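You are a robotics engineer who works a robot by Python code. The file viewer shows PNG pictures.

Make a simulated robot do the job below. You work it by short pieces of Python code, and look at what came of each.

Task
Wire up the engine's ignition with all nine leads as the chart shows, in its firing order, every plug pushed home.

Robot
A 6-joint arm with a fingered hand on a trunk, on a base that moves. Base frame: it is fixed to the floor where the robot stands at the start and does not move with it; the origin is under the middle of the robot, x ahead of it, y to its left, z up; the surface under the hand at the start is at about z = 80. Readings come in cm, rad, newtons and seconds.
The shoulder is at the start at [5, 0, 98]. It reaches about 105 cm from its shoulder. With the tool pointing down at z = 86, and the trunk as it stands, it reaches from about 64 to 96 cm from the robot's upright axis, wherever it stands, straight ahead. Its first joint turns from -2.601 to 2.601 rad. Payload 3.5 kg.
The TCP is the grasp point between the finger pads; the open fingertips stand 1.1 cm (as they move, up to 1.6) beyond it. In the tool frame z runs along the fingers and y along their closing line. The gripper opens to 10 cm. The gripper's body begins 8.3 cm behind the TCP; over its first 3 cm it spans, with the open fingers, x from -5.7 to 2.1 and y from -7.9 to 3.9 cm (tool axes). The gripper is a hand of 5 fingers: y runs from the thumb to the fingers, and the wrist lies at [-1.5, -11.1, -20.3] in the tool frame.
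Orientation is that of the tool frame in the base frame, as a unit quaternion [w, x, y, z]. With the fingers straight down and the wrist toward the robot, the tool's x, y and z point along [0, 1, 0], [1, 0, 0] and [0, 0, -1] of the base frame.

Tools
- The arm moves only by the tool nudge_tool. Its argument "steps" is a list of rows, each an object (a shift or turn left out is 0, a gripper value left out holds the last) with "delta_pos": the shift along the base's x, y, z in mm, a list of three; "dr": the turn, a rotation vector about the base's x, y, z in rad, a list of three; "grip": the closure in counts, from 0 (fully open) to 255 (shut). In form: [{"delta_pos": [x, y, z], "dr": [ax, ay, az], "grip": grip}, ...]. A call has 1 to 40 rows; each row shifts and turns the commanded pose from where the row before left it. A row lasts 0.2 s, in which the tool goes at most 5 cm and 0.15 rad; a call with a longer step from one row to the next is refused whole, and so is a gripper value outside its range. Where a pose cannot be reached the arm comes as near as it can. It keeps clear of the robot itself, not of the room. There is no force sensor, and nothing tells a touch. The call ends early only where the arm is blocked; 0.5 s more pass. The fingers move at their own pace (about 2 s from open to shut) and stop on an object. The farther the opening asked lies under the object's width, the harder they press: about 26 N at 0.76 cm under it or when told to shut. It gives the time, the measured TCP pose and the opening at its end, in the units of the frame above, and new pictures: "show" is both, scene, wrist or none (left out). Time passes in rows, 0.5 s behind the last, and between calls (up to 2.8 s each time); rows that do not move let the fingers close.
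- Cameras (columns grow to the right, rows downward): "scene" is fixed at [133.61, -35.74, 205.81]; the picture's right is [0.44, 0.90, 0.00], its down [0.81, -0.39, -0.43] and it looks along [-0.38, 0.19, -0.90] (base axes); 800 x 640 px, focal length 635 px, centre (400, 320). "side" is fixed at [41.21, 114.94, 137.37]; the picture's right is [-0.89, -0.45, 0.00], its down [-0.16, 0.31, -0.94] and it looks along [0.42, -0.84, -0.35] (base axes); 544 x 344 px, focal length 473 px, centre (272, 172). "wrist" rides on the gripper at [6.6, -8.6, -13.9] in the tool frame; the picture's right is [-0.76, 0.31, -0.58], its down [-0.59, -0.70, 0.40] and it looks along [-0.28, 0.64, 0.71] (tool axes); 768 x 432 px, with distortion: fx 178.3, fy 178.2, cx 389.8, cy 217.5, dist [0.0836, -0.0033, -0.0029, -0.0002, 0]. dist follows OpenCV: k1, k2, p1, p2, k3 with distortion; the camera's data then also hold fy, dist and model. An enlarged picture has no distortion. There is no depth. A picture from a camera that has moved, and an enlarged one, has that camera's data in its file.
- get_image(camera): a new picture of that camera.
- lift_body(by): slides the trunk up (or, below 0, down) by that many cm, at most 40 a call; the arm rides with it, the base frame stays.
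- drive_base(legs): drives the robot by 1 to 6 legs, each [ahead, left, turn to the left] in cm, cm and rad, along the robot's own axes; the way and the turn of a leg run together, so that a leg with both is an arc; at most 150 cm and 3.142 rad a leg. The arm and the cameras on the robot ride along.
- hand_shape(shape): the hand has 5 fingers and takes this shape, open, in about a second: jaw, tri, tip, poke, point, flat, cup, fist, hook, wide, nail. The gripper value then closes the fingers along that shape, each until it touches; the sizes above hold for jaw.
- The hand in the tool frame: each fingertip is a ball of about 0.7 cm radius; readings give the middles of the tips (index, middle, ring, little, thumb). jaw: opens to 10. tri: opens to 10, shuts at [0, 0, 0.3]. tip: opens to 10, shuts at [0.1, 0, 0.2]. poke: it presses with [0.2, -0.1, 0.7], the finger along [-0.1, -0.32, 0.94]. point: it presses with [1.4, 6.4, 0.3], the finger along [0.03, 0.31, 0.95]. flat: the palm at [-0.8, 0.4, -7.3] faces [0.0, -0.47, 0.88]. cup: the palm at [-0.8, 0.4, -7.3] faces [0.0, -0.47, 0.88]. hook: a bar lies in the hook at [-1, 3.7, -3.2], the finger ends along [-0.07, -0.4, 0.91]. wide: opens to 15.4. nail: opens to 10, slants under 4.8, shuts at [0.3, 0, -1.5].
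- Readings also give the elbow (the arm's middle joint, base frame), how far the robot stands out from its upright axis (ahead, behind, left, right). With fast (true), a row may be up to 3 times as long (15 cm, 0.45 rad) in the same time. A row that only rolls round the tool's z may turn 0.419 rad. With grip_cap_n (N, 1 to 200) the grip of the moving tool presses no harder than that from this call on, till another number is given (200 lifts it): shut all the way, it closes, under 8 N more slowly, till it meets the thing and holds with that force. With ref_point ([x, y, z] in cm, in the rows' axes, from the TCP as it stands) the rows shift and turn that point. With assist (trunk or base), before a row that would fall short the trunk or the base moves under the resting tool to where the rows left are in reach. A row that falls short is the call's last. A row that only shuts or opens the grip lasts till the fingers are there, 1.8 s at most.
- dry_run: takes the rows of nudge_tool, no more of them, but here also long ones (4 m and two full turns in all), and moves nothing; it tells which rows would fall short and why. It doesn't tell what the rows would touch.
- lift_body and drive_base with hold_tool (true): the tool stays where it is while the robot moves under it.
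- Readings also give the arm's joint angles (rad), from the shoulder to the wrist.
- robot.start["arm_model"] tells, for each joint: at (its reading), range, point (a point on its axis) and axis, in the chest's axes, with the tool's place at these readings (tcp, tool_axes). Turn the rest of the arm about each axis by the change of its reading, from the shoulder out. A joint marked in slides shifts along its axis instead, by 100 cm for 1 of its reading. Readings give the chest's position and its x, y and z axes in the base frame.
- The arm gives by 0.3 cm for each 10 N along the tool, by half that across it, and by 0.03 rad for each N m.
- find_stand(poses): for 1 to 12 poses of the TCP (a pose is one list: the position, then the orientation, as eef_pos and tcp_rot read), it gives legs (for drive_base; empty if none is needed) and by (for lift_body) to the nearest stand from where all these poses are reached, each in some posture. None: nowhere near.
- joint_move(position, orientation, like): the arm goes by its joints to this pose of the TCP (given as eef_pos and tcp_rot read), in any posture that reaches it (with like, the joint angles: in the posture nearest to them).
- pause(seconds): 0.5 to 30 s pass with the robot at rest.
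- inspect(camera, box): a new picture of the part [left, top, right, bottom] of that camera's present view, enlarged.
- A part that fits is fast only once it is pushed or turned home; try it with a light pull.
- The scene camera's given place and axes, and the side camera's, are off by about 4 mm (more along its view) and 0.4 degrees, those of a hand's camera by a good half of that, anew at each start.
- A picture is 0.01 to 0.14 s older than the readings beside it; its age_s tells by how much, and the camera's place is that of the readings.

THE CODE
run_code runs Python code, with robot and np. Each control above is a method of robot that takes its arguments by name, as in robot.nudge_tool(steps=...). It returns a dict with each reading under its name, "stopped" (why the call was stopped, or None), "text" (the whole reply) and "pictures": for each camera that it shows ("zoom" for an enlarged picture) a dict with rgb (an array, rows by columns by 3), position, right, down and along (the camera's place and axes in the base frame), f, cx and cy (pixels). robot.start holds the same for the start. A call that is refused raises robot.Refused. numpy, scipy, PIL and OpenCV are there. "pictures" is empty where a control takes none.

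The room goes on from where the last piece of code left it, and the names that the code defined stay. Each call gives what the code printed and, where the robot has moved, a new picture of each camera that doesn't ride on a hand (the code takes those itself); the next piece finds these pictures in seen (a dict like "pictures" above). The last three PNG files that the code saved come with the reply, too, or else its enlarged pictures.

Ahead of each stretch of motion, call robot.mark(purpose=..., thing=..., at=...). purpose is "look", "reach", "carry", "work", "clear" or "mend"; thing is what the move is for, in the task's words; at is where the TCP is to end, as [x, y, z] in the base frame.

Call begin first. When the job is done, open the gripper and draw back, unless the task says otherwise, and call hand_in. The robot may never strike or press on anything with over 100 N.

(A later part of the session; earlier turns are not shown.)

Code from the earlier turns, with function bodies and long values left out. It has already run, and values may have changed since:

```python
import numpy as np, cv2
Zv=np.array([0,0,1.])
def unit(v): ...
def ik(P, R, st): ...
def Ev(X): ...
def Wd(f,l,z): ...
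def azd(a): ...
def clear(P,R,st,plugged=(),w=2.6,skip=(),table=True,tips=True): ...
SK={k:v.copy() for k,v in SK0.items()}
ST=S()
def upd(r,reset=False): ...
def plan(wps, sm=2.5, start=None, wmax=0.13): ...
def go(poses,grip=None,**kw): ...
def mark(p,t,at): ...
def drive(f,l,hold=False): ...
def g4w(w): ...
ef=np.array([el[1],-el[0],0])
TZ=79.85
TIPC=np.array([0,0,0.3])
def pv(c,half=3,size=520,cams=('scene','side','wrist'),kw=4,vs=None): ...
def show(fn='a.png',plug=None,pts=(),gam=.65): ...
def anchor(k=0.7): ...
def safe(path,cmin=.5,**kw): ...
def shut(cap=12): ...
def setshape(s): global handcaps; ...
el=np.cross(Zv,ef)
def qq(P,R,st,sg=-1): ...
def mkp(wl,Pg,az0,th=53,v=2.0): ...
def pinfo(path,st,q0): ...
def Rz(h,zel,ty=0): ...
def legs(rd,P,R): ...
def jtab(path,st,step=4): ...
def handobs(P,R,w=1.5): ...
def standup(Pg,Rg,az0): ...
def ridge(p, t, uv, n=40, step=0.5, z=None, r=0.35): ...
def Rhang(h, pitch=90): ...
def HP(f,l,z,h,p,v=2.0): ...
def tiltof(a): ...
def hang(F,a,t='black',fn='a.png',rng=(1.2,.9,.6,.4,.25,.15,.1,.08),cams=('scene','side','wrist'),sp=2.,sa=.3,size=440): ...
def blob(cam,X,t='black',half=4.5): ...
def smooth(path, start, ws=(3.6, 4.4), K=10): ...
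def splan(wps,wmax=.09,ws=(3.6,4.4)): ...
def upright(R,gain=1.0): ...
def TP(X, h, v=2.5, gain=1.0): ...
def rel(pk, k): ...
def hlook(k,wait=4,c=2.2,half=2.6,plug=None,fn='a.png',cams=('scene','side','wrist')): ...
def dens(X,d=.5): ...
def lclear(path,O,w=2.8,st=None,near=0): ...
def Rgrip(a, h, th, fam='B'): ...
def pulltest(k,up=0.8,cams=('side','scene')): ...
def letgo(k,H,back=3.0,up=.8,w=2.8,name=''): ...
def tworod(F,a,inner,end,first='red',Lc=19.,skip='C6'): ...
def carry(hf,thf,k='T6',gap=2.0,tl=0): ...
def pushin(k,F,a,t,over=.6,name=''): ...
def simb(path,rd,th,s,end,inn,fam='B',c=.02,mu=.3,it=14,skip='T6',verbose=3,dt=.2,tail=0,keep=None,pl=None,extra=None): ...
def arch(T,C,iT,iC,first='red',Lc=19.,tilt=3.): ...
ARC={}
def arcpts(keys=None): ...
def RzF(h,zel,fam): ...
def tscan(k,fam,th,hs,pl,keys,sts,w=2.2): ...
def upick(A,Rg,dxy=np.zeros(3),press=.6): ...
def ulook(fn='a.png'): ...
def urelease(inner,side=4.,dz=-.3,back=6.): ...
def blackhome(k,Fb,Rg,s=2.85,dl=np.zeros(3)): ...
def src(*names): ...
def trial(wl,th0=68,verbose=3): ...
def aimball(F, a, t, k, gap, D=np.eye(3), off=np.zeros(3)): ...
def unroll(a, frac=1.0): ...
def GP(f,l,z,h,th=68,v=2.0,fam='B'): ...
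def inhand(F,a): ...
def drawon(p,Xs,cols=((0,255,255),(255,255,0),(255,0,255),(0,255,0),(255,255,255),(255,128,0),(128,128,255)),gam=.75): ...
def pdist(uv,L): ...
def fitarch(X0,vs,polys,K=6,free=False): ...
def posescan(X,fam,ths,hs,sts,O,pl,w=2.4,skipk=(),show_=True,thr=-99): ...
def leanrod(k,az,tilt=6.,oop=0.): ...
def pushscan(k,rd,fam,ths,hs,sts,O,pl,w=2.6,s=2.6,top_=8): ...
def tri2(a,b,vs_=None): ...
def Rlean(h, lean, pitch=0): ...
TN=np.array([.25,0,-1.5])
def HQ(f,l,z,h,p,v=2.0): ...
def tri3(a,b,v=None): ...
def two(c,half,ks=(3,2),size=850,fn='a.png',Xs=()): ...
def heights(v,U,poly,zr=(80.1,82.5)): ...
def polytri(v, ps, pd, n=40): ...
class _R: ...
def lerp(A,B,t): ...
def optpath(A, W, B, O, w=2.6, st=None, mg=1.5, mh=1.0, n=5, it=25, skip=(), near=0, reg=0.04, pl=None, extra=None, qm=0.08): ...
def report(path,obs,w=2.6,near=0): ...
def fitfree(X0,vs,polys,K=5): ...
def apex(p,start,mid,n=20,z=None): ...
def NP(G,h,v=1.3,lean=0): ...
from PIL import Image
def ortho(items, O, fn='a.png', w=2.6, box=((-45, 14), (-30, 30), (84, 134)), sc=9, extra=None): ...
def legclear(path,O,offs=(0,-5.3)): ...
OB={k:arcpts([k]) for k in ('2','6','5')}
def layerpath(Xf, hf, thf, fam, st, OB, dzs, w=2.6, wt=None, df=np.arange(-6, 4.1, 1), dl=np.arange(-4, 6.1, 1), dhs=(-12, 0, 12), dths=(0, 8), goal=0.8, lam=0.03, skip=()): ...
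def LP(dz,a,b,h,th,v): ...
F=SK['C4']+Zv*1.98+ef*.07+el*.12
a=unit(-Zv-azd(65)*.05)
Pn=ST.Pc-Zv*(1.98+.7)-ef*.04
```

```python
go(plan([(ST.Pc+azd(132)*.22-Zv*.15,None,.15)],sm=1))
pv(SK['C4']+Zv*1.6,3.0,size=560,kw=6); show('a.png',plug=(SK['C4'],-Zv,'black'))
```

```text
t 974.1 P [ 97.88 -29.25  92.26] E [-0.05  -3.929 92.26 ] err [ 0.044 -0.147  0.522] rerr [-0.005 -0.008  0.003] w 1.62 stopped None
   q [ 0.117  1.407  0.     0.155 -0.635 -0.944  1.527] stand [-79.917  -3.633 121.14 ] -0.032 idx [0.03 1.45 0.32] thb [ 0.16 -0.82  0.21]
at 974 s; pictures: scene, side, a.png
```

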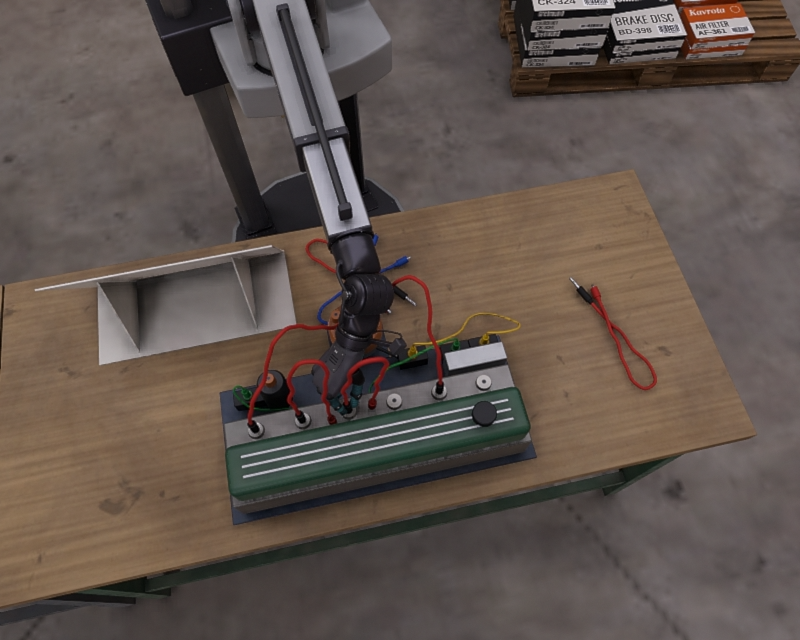

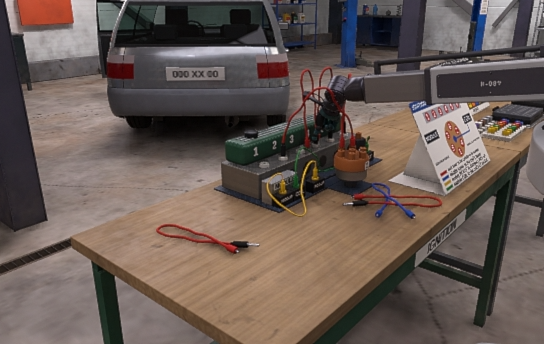

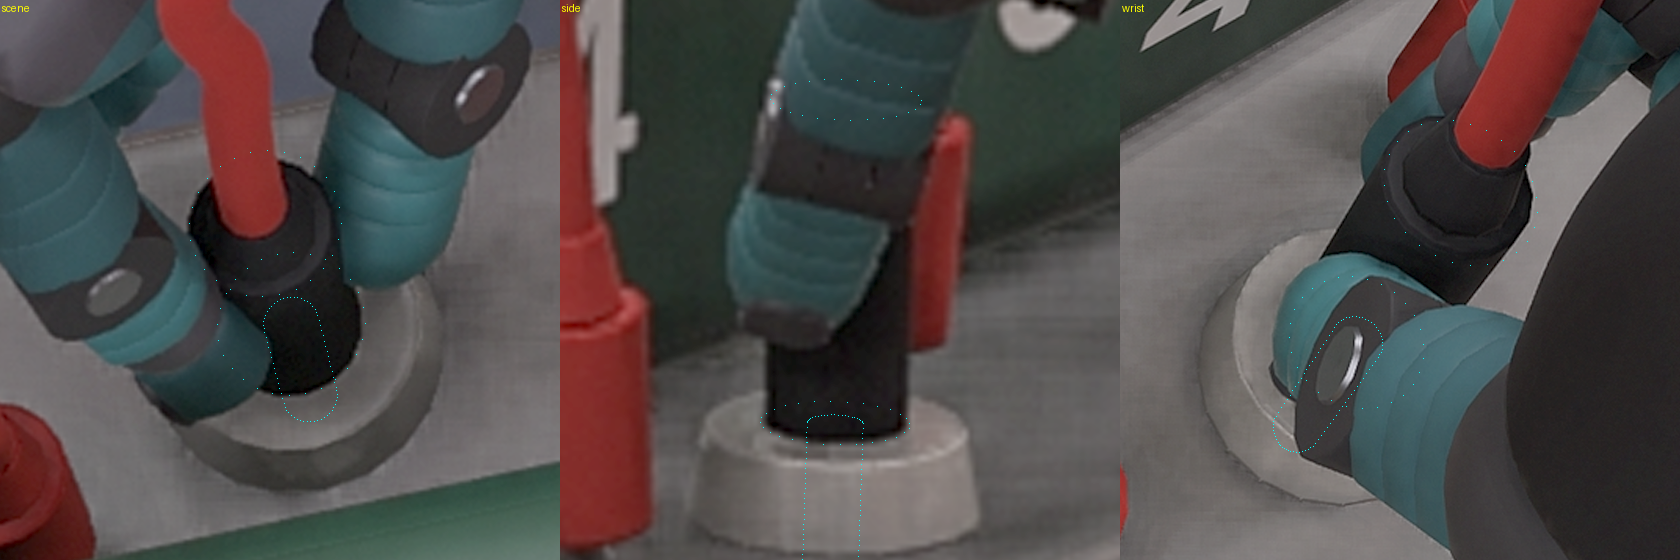

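```python
go(plan([(ST.Pc+azd(100)*.12-Zv*.2,None,.15)],sm=1))
pv(SK['C4']+Zv*.6,1.8,size=560,kw=6,cams=('side',)); im1=ST.pv[0]['rgb'].copy(); z1=ST.P[2]
e=(ST.P-ST.Pc)[2]
go(plan([(ST.Pc+Zv*(e+.35),None,.3)],sm=1)); print('rose',ST.P[2]-z1)
pv(SK['C4']+Zv*.6,1.8,size=560,kw=6,cams=('side',)); im2=ST.pv[0]['rgb'].copy()
pv(SK['C5']+Zv*.6,1.8,size=560,kw=6,cams=('side',)); im3=ST.pv[0]['rgb'].copy()
Image.fromarray(np.clip(255*(np.hstack([im1,im2,im3])/255.)**.65,0,255).astype(np.uint8)).save('a.png')
```

```text
t 975.1 P [ 97.83 -29.2   92.21] E [-0.11  -3.892 92.21 ] err [-0.013 -0.217  0.672] rerr [-0.009 -0.01   0.003] w 1.62 stopped None
   q [ 0.115  1.405  0.     0.155 -0.639 -0.941  1.531] stand [-79.954  -3.652 121.15 ] -0.032 idx [0.03 1.45 0.32] thb [ 0.16 -0.82  0.21]
t 976.4 P [ 97.9  -29.18  92.4 ] E [-0.047 -3.856 92.4  ] err [ 0.057 -0.197 -0.16 ] rerr [-0.002  0.001 -0.   ] w 1.55 stopped None
   q [ 0.115  1.412  0.     0.155 -0.63  -0.953  1.522] stand [-79.639  -3.679 121.   ] -0.032 idx [0.03 1.45 0.32] thb [ 0.14 -0.74  0.14]
rose 0.19000000000001194
at 976 s; pictures: scene, side, a.png
```

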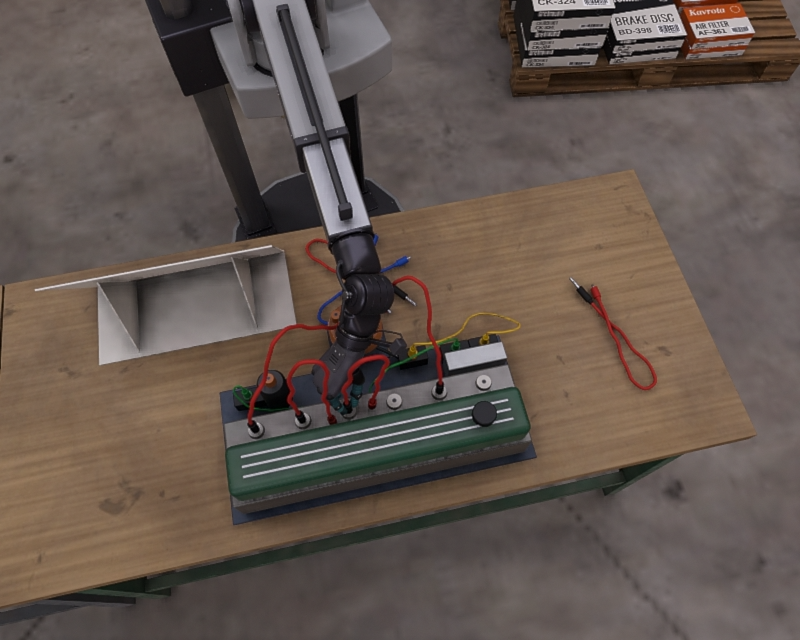

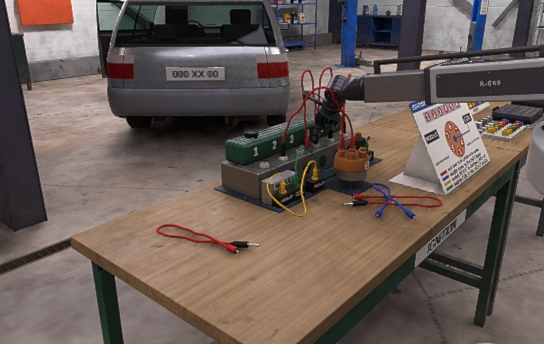

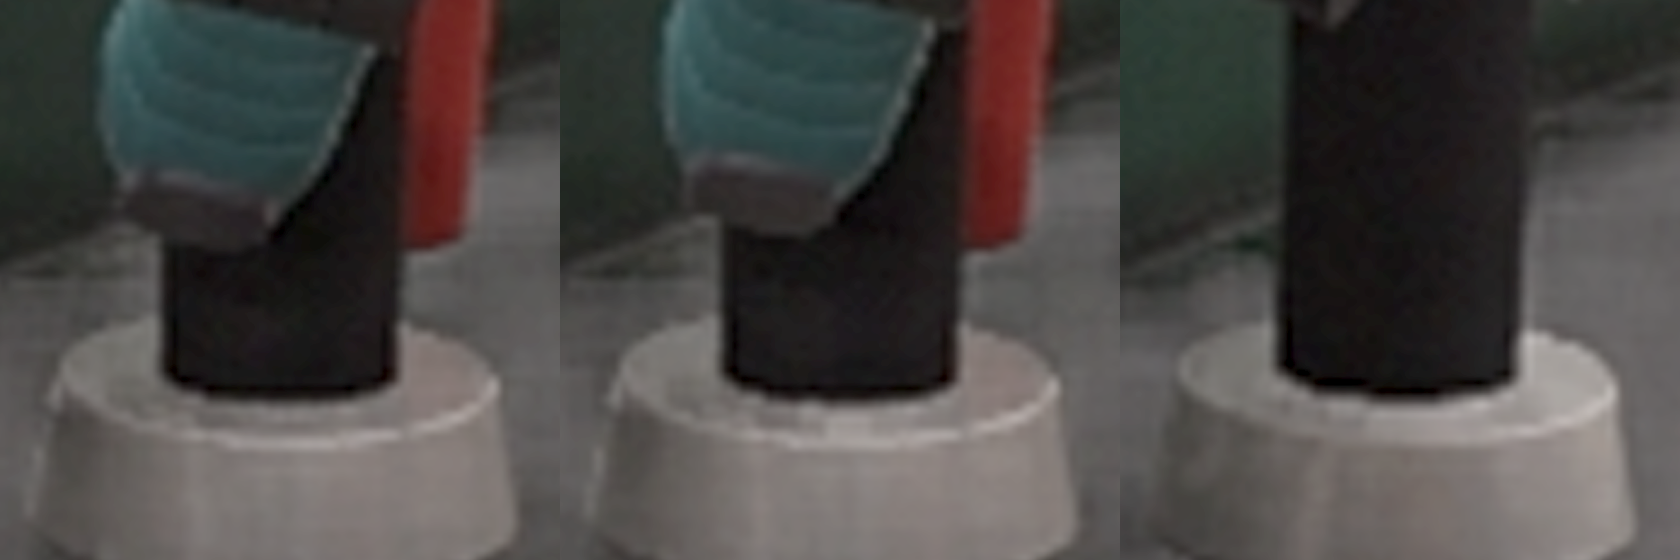

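```python
ST.plugged.append('C4')
mark('clear','black plug in cylinder 4',ST.Pc-azd(28)*2.3+Zv*2.4)
go([(ST.Pc-Zv*.15,ST.Rc)]+[(ST.Pc-Zv*.15,ST.Rc)]*2,grip={0:g4w(2.7)}); upd(robot.pause(seconds=1))
vs=two(Wd(-3,0,104),15,ks=(3,3),size=950,Xs=[ARC['2'],ARC['6'],ARC['5']])
```

```text
t 977.5 P [ 97.8 -29.1  92.3] E [-0.162 -3.802 92.3  ] err [-0.043 -0.117 -0.11 ] rerr [ 0.001 -0.001  0.   ] w 2.76 stopped None
   q [ 0.115  1.41   0.     0.155 -0.628 -0.951  1.522] stand [-79.682  -3.669 121.01 ] -0.032 idx [0.07 2.07 0.3 ] thb [ 0.02 -1.4   0.2 ]
at 978 s; pictures: scene, side, a.png
```

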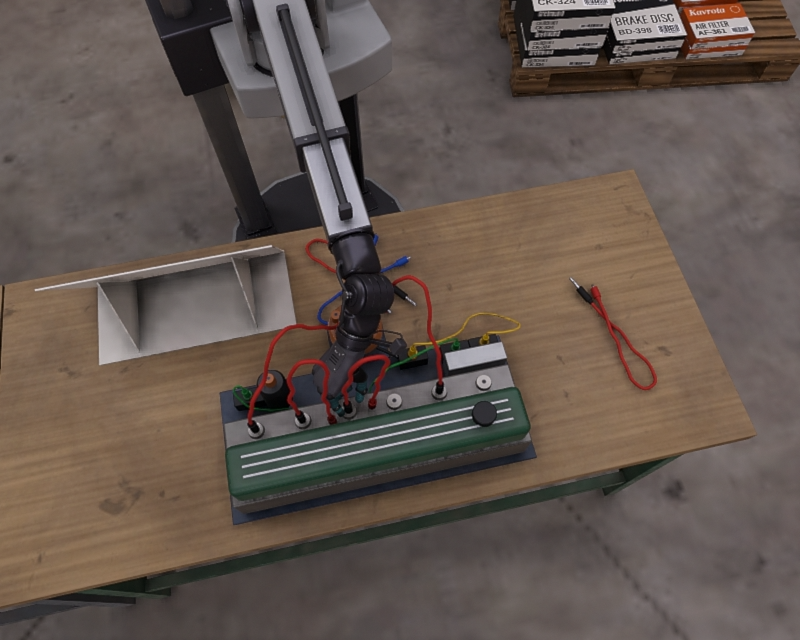

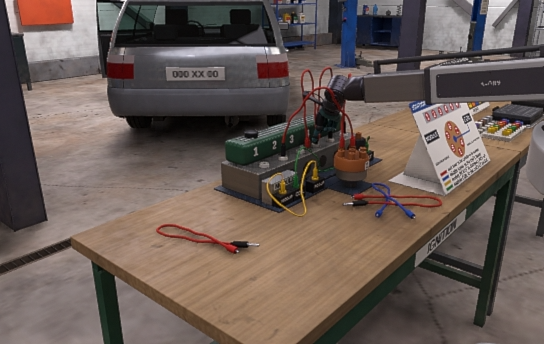

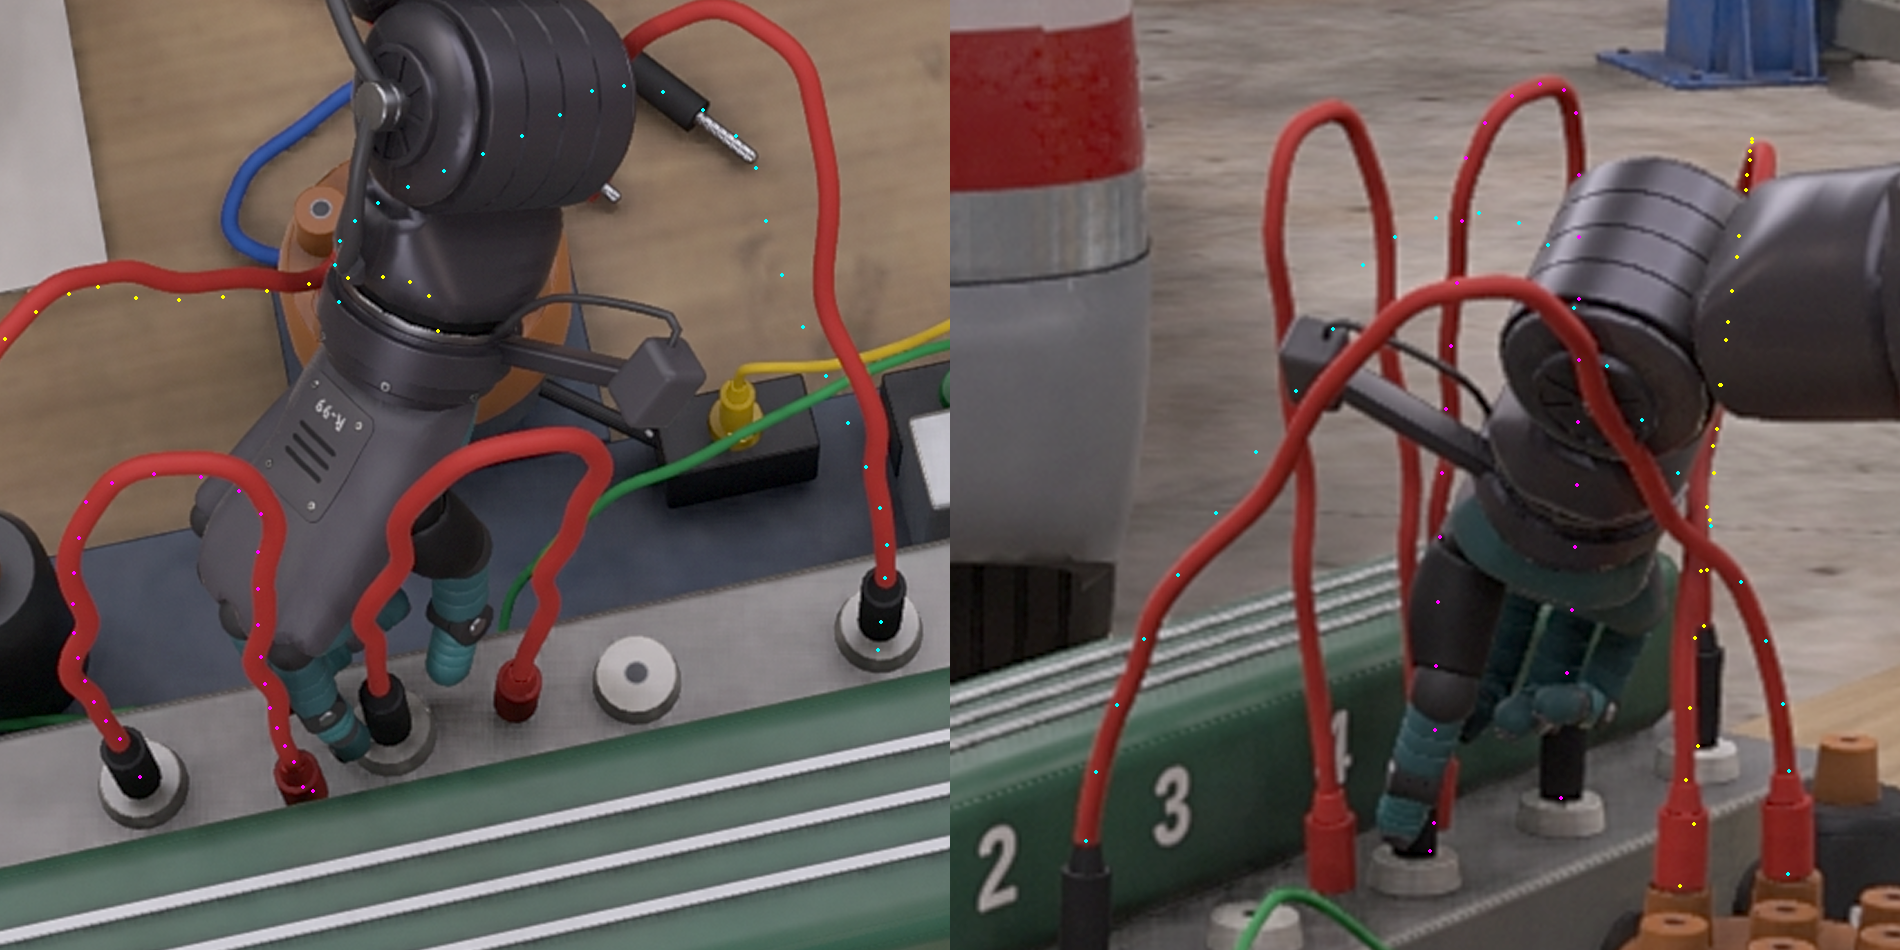

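```python
ps=[(378,685),(372,645),(366,620),(398,560),(400,520),(430,478),(480,452),(540,440),(585,438),(602,465),(580,515),(545,580),(547,615),(522,665),(517,700)]
pd=[(1425,715),(1412,600),(1410,450),(1390,320),(1380,220),(1360,140),(1335,110),(1300,125),(1278,180),(1275,260),(1290,370),(1303,470),(1303,580),(1318,700),(1328,790),(1330,880)]
X4=polytri(vs,ps,pd,28); print(Ev(X4).round(1).tolist())
ARC['4']=np.vstack([SK['C4'],X4,X4[-1]-Zv*.9]); OB['4']=dens(ARC['4'][:-1])
Xf=SK['C4']+Zv*2.45
L=layerpath(Xf,28,70,'B',ST.st,OB,[2,4,6,8,10,12,14,16,18,20,23,26],wt={'4':3,'5':3},df=np.arange(-7,1.1,1),dl=np.arange(-3,4.1,1),dhs=(-10,0,10),dths=(0,8))
for x in L[::-1]: print(x)
```

```text
length 48.7
[[-0.0, -4.5, 94.9], [0.1, -4.4, 96.7], [0.3, -4.3, 98.5], [0.4, -4.3, 100.3], [0.5, -4.2, 102.1], [0.4, -3.8, 103.9], [0.4, -3.3, 105.6], [0.5, -2.9, 107.4], [0.7, -2.7, 109.1], [0.7, -2.5, 110.9], [0.8, -2.0, 112.7], [0.6, -1.1, 114.0], [0.6, 0.4, 115.0], [0.6, 2.1, 114.7], [0.5, 3.2, 113.3], [0.5, 3.4, 111.6], [0.5, 3.1, 109.8], [0.5, 2.7, 108.0], [0.5, 2.3, 106.3], [0.5, 1.9, 104.5], [0.6, 1.5, 102.8], [0.6, 1.4, 101.0], [0.5, 1.4, 99.2], [0.4, 1.1, 97.4], [0.3, 0.7, 95.6], [0.3, 0.4, 93.9], [0.2, 0.3, 92.1], [0.2, 0.1, 90.3]]
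(2, -1.0, -2.0, 0.0, 8.0, 1.16)
(4, -1.0, -2.0, 0.0, 8.0, 0.54)
(6, -2.0, 0.0, 0.0, 8.0, 1.24)
(8, -2.0, 1.0, -10.0, 8.0, 0.54)
(10, -2.0, 2.0, -10.0, 8.0, 0.04)
(12, -2.0, 2.0, -10.0, 8.0, 0.05)
(14, -2.0, 2.0, -10.0, 8.0, 0.0)
(16, -2.0, 2.0, -10.0, 8.0, 0.0)
(18, -2.0, 2.0, -10.0, 8.0, 0.0)
(20, -2.0, 2.0, -10.0, 8.0, 0.0)
(23, -2.0, 2.0, -10.0, 8.0, 0.0)
(26, -2.0, 2.0, -10.0, 8.0, 0.0)
at 978 s; pictures: none, as the robot has not moved
```

```python
vs=two(Wd(-28,4,80.5),17,ks=(3,3),size=950)
```

```text
at 978 s; pictures: a.png
```

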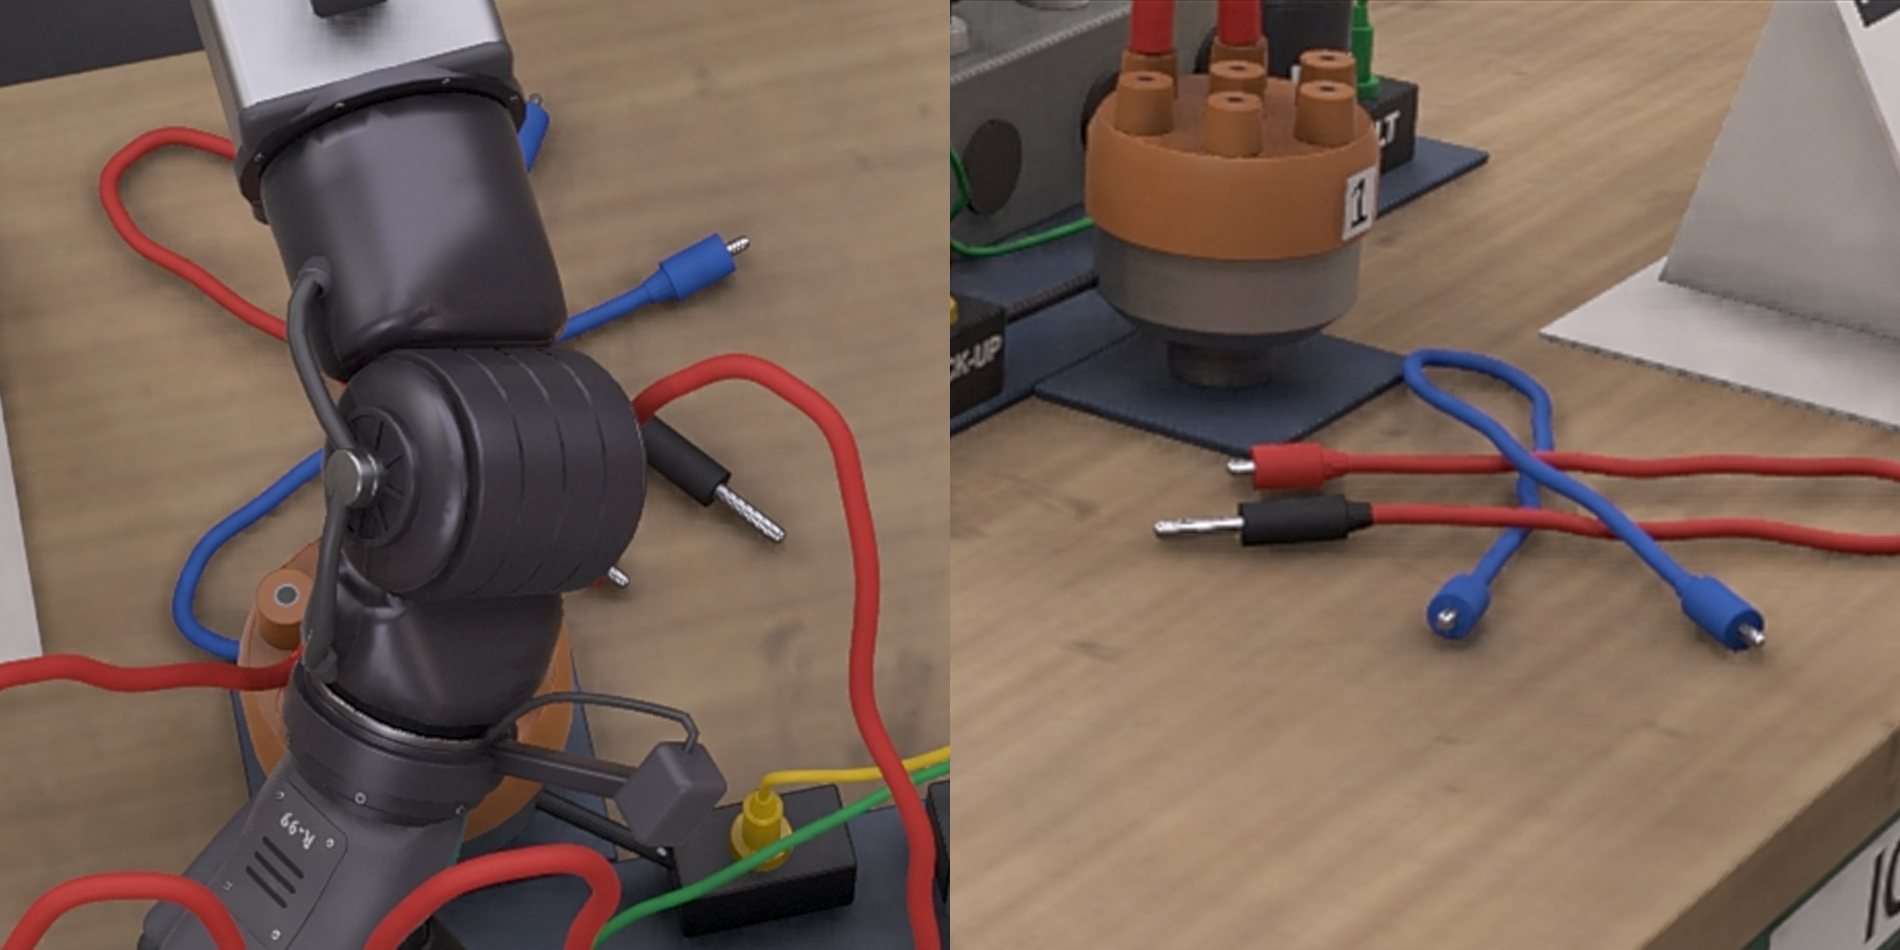

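```python
Tb=tri3((779,535),(1160,527)); Fb=tri3((718,488),(1243,523)); print(Ev(Tb),Ev(Fb)); ab=unit((Tb-Fb)*[1,1,0]); azb=np.degrees(np.arctan2(ab@el,ab@ef)); print(azb)
print(Ev(ARC['y']).round(0).tolist())
G=Fb-ab*2.0; G[2]=TZ+.8; print(Ev(G))
def LP(dz,a,b,h,th,v): R=RzF(h,th,'B'); return (Xf+Zv*dz+ef*a+el*b-R@TIPC,R,v)
hb=azb+90
Rn=Rhang(hb,0)
wp=[LP(1.3,-1.4,-.9,28,73,.8),LP(3.5,-2.2,-1.2,27,78,1.0),LP(6.5,-2.6,.3,24,78,1.3),LP(10,-2.3,1.8,19,78,1.8),LP(20,-2.3,2,18,78,2.4),LP(26,-4,4,24,80,2.6),(Wd(-15,12,119),Rn,2.8),(Wd(-24,14,114),Rn,2.8),(G+Zv*18+el*1.5,Rn,2.6)]
path=plan(wp,sm=2.5); print({k:lclear(path[3:],O_,2.7) for k,O_ in OB.items()}); safe(path,.5,w=2.7,skip=('pC4','sC4'),table=True)
print([ (round(Ev(P)[0][2]),ik(P,R,ST.st)[0][3].round(2)) for P,R in path[::3]])
for z in (12,6,0): print(ik(G+Zv*z-Rn@TN,Rn,ST.st)[0].round(2),clear(G+Zv*z-Rn@TN,Rn,ST.st,ST.plugged,w=3,table=False))
```

```text
[[-23.296  14.083  80.542]] [[-25.517  12.338  80.738]]
38.172636901808204
[[-10.0, 26.0, 88.0], [-10.0, 26.0, 88.0], [-10.0, 26.0, 90.0], [-9.0, 27.0, 90.0], [-9.0, 28.0, 90.0], [-9.0, 30.0, 90.0], [-10.0, 31.0, 89.0], [-10.0, 32.0, 88.0], [-11.0, 33.0, 87.0], [-12.0, 33.0, 86.0], [-13.0, 33.0, 85.0], [-14.0, 32.0, 84.0], [-15.0, 32.0, 84.0], [-15.0, 31.0, 83.0], [-16.0, 30.0, 82.0], [-17.0, 30.0, 81.0], [-18.0, 29.0, 81.0], [-18.0, 27.0, 80.0], [-18.0, 26.0, 80.0], [-18.0, 25.0, 81.0], [-17.0, 24.0, 82.0], [-16.0, 23.0, 82.0], [-15.0, 22.0, 83.0], [-14.0, 22.0, 84.0], [-13.0, 21.0, 84.0], [-13.0, 20.0, 85.0], [-12.0, 19.0, 86.0], [-12.0, 18.0, 87.0], [-11.0, 17.0, 88.0], [-11.0, 16.0, 89.0], [-11.0, 16.0, 90.0], [-11.0, 16.0, 90.0], [-11.0, 16.0, 90.0]]
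[[-27.089  11.101  80.65 ]]
{'2': (-1.1, 'boom', 1, [-11.1, 5.5, 112.6]), '6': (-0.6, 'plm', 3, [-9.8, -6.2, 106.1]), '5': (0.8, 'plm', 9, [-0.0, -6.8, 113.7]), '4': (1.0, 'idx', 8, [0.5, -4.0, 102.9])}
rows 36 clear (1.37, 'cover', 'idx', 0) qmargin (np.float64(-0.107), 35, array([-0.32,  1.53,  0.  , -0.02, -0.64, -1.45,  1.49])) jump 0.05 qend [-0.32  1.53  0.   -0.02 -0.64 -1.45  1.49]
   self 6.42
[(93, np.float64(0.15)), (94, np.float64(0.14)), (96, np.float64(0.15)), (100, np.float64(0.15)), (105, np.float64(0.16)), (112, np.float64(0.17)), (118, np.float64(0.16)), (119, np.float64(0.13)), (118, np.float64(0.1)), (115, np.float64(0.04)), (108, np.float64(0.0)), (101, np.float64(-0.02))]
[-0.29  1.36  0.   -0.02 -0.66 -1.3   1.57] (6.66, 'dist', 'mid')
[-0.29  1.24  0.   -0.01 -0.69 -1.2   1.65] (5.62, 'dist', 'mid')
[-0.29  1.12  0.    0.02 -0.72 -1.12  1.73] (5.41, 'dist', 'plm')
at 978 s; pictures: none, as the robot has not moved
```

```python
wp=wp[:7]+[(Wd(-23,14,114.5),Rn,2.6)]
path=plan(wp,sm=2.5)
if safe(path,.5,w=2.7,skip=('pC4','sC4'),table=True):
    go(path[:14]); mark('reach','black plug of the woven red lead',G-Rn@TN); go(path[14:])
    upd(robot.hand_shape(shape='nail')); setshape('nail')
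    drive(-80,-18,hold=True); anchor()
    vs=two(Wd(-28,4,80.5),17,ks=(3,3),size=950)
```

```text
rows 30 clear (1.37, 'cover', 'idx', 0) qmargin (np.float64(0.195), 29, array([-0.31,  1.84,  0.  ,  0.04, -0.64, -1.69,  1.29])) jump 0.05 qend [-0.31  1.84  0.    0.04 -0.64 -1.69  1.29]
   self 6.42
t 981.8 P [ 95.84 -27.16 107.36] E [ -2.522  -2.374 107.36 ] err [-0.122  0.17   0.009] rerr [-0.003  0.001 -0.003] w 2.86 stopped None
   q [ 0.061  1.662  0.     0.164 -0.613 -1.372  1.496] stand [-79.684  -3.66  121.01 ] -0.032 idx [0.08 2.11 0.38] thb [-0.02 -2.21  0.29]
t 986.1 P [ 79.66  -6.73 114.48] E [-23.034  13.701 114.48 ] err [-0.103 -0.282 -0.02 ] rerr [-0.003  0.003 -0.005] w 2.86 stopped None
   q [-0.3    1.838  0.     0.04  -0.642 -1.695  1.283] stand [-79.817  -3.578 121.01 ] -0.032 idx [0.08 2.11 0.38] thb [-0.02 -2.21  0.29]
t 990.5 P [ 79.74  -5.99 114.53] E [-23.13  14.44 114.53] err [0. 0. 0.] rerr [0. 0. 0.] w 9.95 stopped None
   q [-0.517  1.801  0.     0.122 -0.663 -1.792  1.475] stand [-80.083 -17.641 120.94 ] -0.028 idx [ 0.    5.55 -0.14] thb [ 0.05 -5.78  0.33]
anchor: cam-tcp [-0.063 -0.02  -0.015] Pc [ 79.718  -5.997 114.525]
at 990 s; pictures: scene, side, a.png
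```

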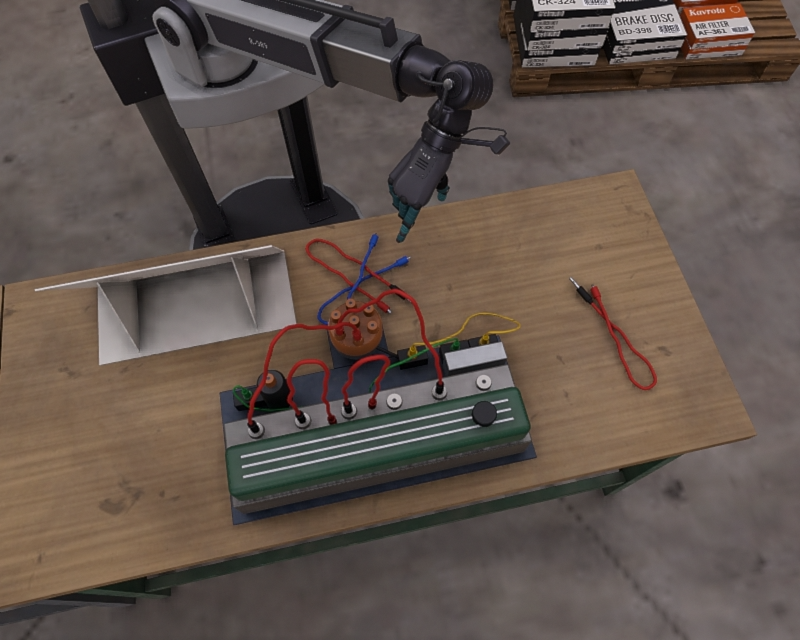

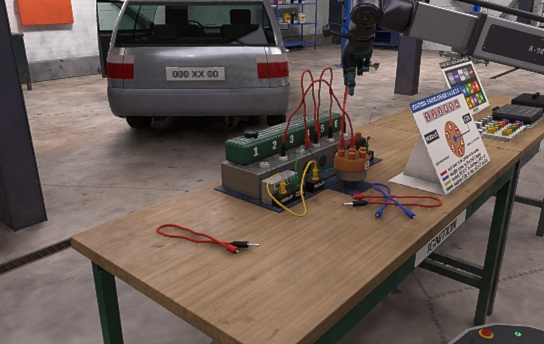

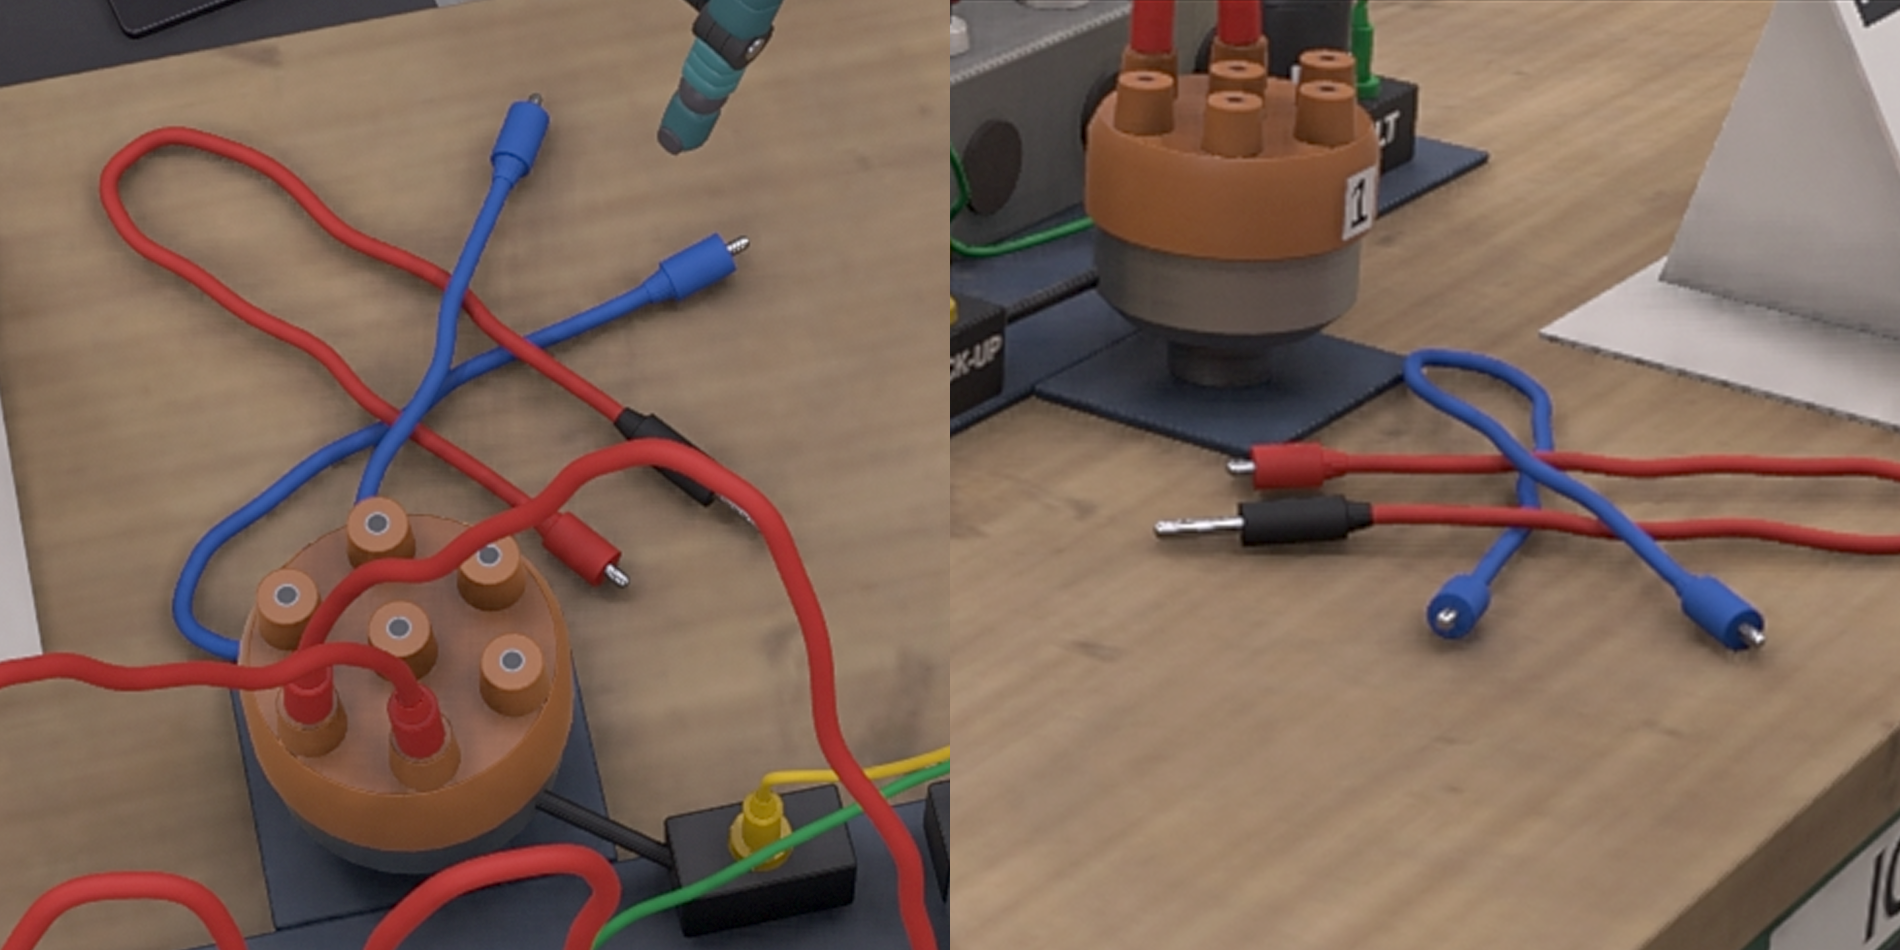

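```python
Rg=Rhang(hb,-2); G=Fb-ab*2.2; G[2]=TZ+.8
Pg=np.array([G[0],G[1],TZ+.6])-Rg@np.array([.3,0,-1.45])
path=plan([(Pg+Zv*14+el*1.0,Rg,2.4),(Pg+Zv*2.6,Rg,1.6)],sm=2.5)
print({k:lclear(path[:5],O_,10)[:2] for k,O_ in OB.items()},{k:lclear(path[5:],O_,4)[:2] for k,O_ in OB.items()})
if safe(path,.5,w=3,table=True):
    go(path,grip={0:g4w(2.8)})
    pv(G+Zv*1.2,3.6,size=560,kw=5); show('a.png',plug=(Fb,ab,'black'),pts=[ST.Pc+ST.Rc@ST.tips[j] for j in (0,4)])
```

```text
{'2': (7.8, 'idx'), '6': (14.1, 'idx'), '5': (23.6, 'idx'), '4': (19.3, 'idx')} {'2': (10.7, 'idx'), '6': (12.7, 'idx'), '5': (26.7, 'idx'), '4': (22.3, 'idx')}
rows 19 clear (2.38, 'table', 'thb', 18) qmargin (np.float64(0.221), 0, array([-0.52,  1.79,  0.  ,  0.12, -0.66, -1.79,  1.48])) jump 0.04 qend [-0.53  1.22  0.    0.08 -0.7  -1.34  1.85]
   self 6.53
t 995.2 P [74.45 -8.51 81.62] E [-27.683  10.752  81.62 ] err [-0.226  0.053  0.019] rerr [ 0.    -0.001 -0.001] w 2.79 stopped None
   q [-0.534  1.216  0.     0.084 -0.698 -1.344  1.855] stand [-80.09  -17.653 120.94 ] -0.028 idx [ 0.23  2.17 -1.41] thb [ 0.2  -2.08 -1.5 ]
at 995 s; pictures: scene, side, a.png
```

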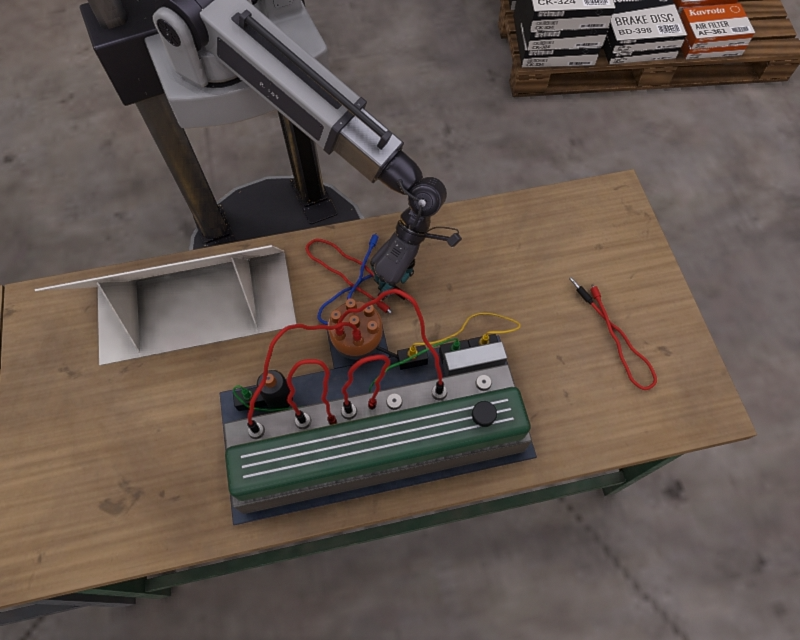

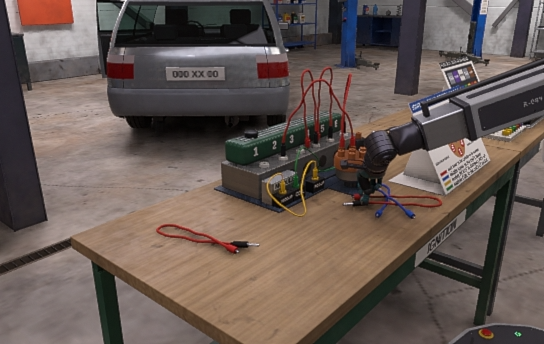

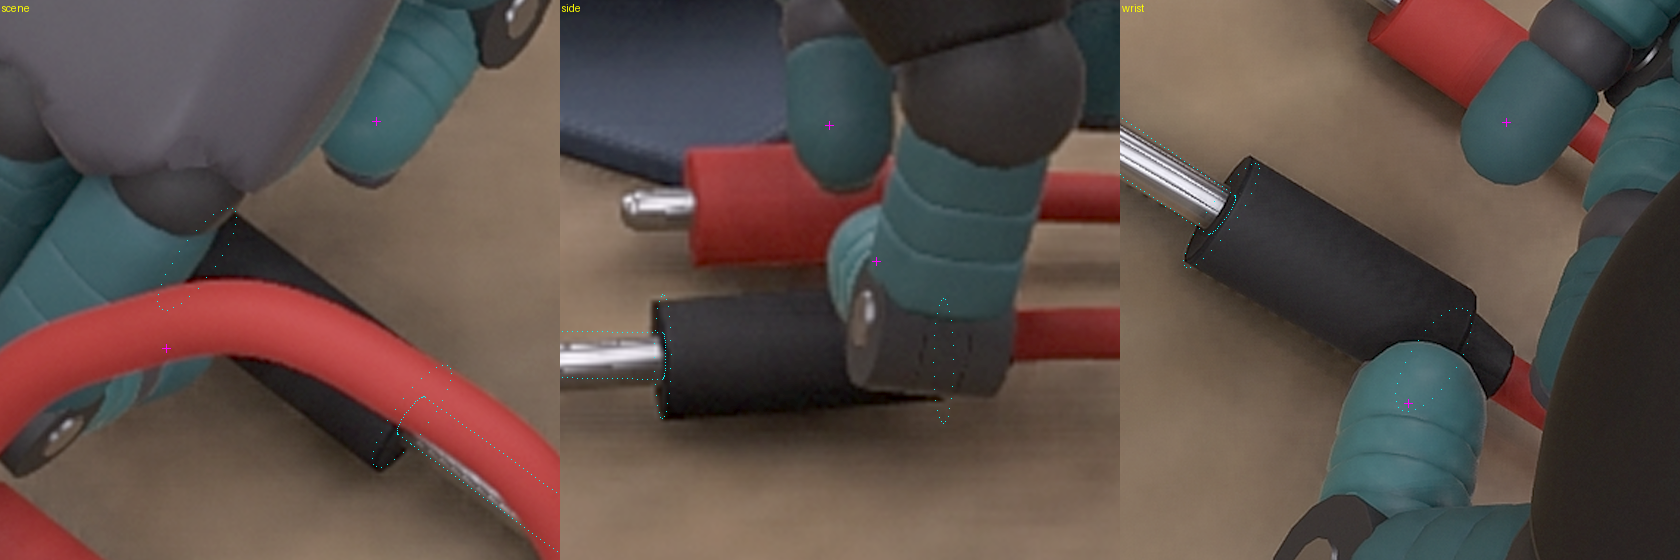

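```python
B2t=tri3((744,243),(1446,620)); B2b=tri3((655,290),(1487,575)); B1t=tri3((535,99),(1757,637)); B1b=tri3((505,180),(1682,587))
print(Ev(np.array([B2t,B2b,B1t,B1b])).round(1))
Ob=dens([B2t,B2b]); c=lclear([(Pg+Zv*.3,Rg)],Ob,2.8); print(c)
if c[0]>.5:
    go(plan([(Pg,Rg,.6)],sm=1.5)); print((ST.P+ST.tips@ST.R.T)[[0,4],2]); shut(8)
    pv(G+Zv*.6,3.6,size=560,kw=5); show('a.png')
```

```text
[[-35.   15.4  81.1]
 [-34.1  11.6  81. ]
 [-43.    9.2  80.7]
 [-39.6   7.4  80.9]]
(3.3, 'rng', 0, [-34.2, 12.0, 81.0])
t 996.9 P [74.52 -8.43 79.38] E [-27.634  10.846  79.38 ] err [-0.156  0.133  0.379] rerr [ 0.    -0.001 -0.001] w 2.82 stopped None
   q [-0.532  1.178  0.     0.093 -0.705 -1.314  1.881] stand [-80.142 -17.697 121.08 ] -0.028 idx [ 0.23  2.17 -1.41] thb [ 0.27 -2.06 -1.55]
[80.865 80.857]
t 998.1 P [74.55 -8.47 79.36] E [-27.595  10.814  79.36 ] err [-0.126  0.093  0.359] rerr [ 0.    -0.001 -0.001] w 1.26 stopped None
   q [-0.531  1.178  0.     0.093 -0.703 -1.312  1.88 ] stand [-80.144 -17.687 121.08 ] -0.028 idx [ 0.45  1.23 -1.5 ] thb [ 0.25 -1.47 -1.55]
at 998 s; pictures: scene, side, a.png
```

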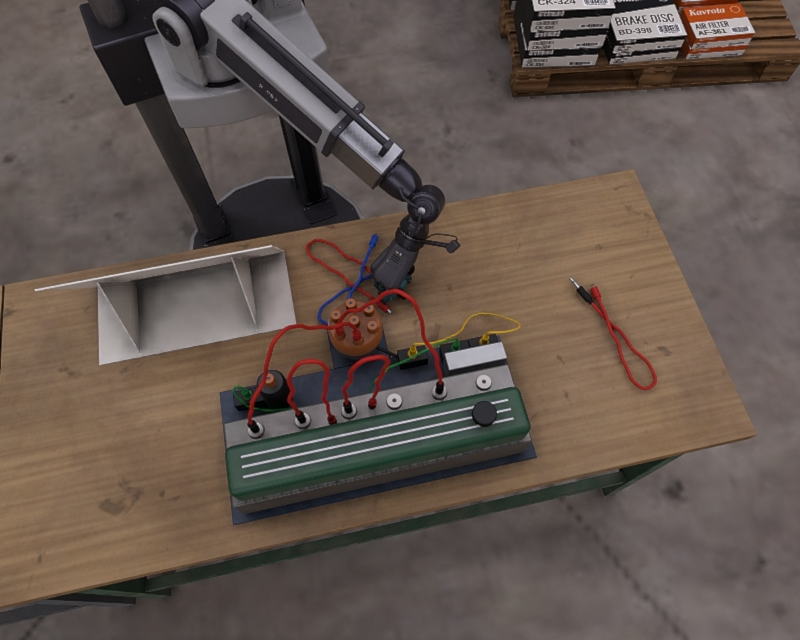

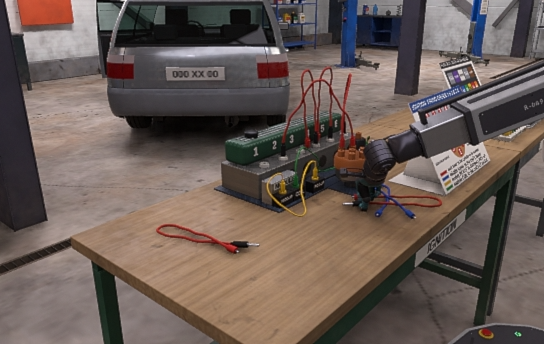

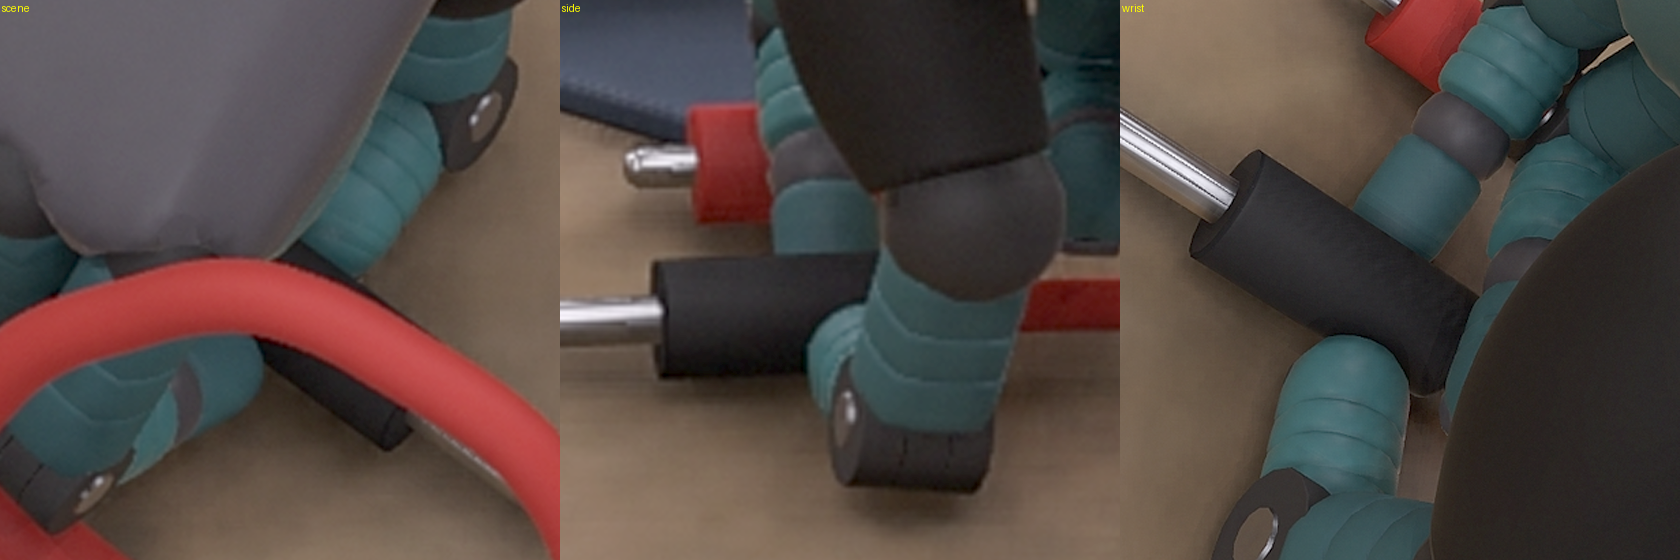

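```python
wp=[NP(Wd(-26.8,11.9,82.4),hb+1,.8),NP(Wd(-25.3,15,84.3),hb+12,1.2),NP(Wd(-24.8,20,85),hb+28,1.4),NP(Wd(-25.5,26,85),hb+42,1.4)]
path=plan(wp,sm=2)
print(lclear(path,dens(ARC['y']),1.3))
if safe(path,.2,w=1.3,table=False):
    mark('work','draw the red lead out of the blue one',path[-1][0]); go(path)
    vs=two(Wd(-28,10,80.5),19,ks=(3,3),size=950)
```

```text
(6.3, 'idx', 13, [-17.5, 24.8, 80.9])
rows 16 clear (5.03, 'dist', 'idx', 0) qmargin (np.float64(0.478), 1, array([-0.53,  1.19,  0.  ,  0.1 , -0.71, -1.32,  1.87])) jump 0.06 qend [-0.64  1.27  0.    0.12 -0.69 -0.99  1.33]
   self 6.87
t 1002.0 P [79.99  5.5  83.42] E [-25.576  25.669  83.42 ] err [-0.1   -0.054 -0.081] rerr [ 0.003  0.001 -0.005] w 0.99 stopped None
   q [-0.642  1.269  0.     0.117 -0.691 -0.993  1.332] stand [-80.103 -17.646 121.07 ] -0.028 idx [ 0.45  1.23 -1.5 ] thb [ 0.31 -1.29 -1.52]
at 1002 s; pictures: scene, side, a.png
```

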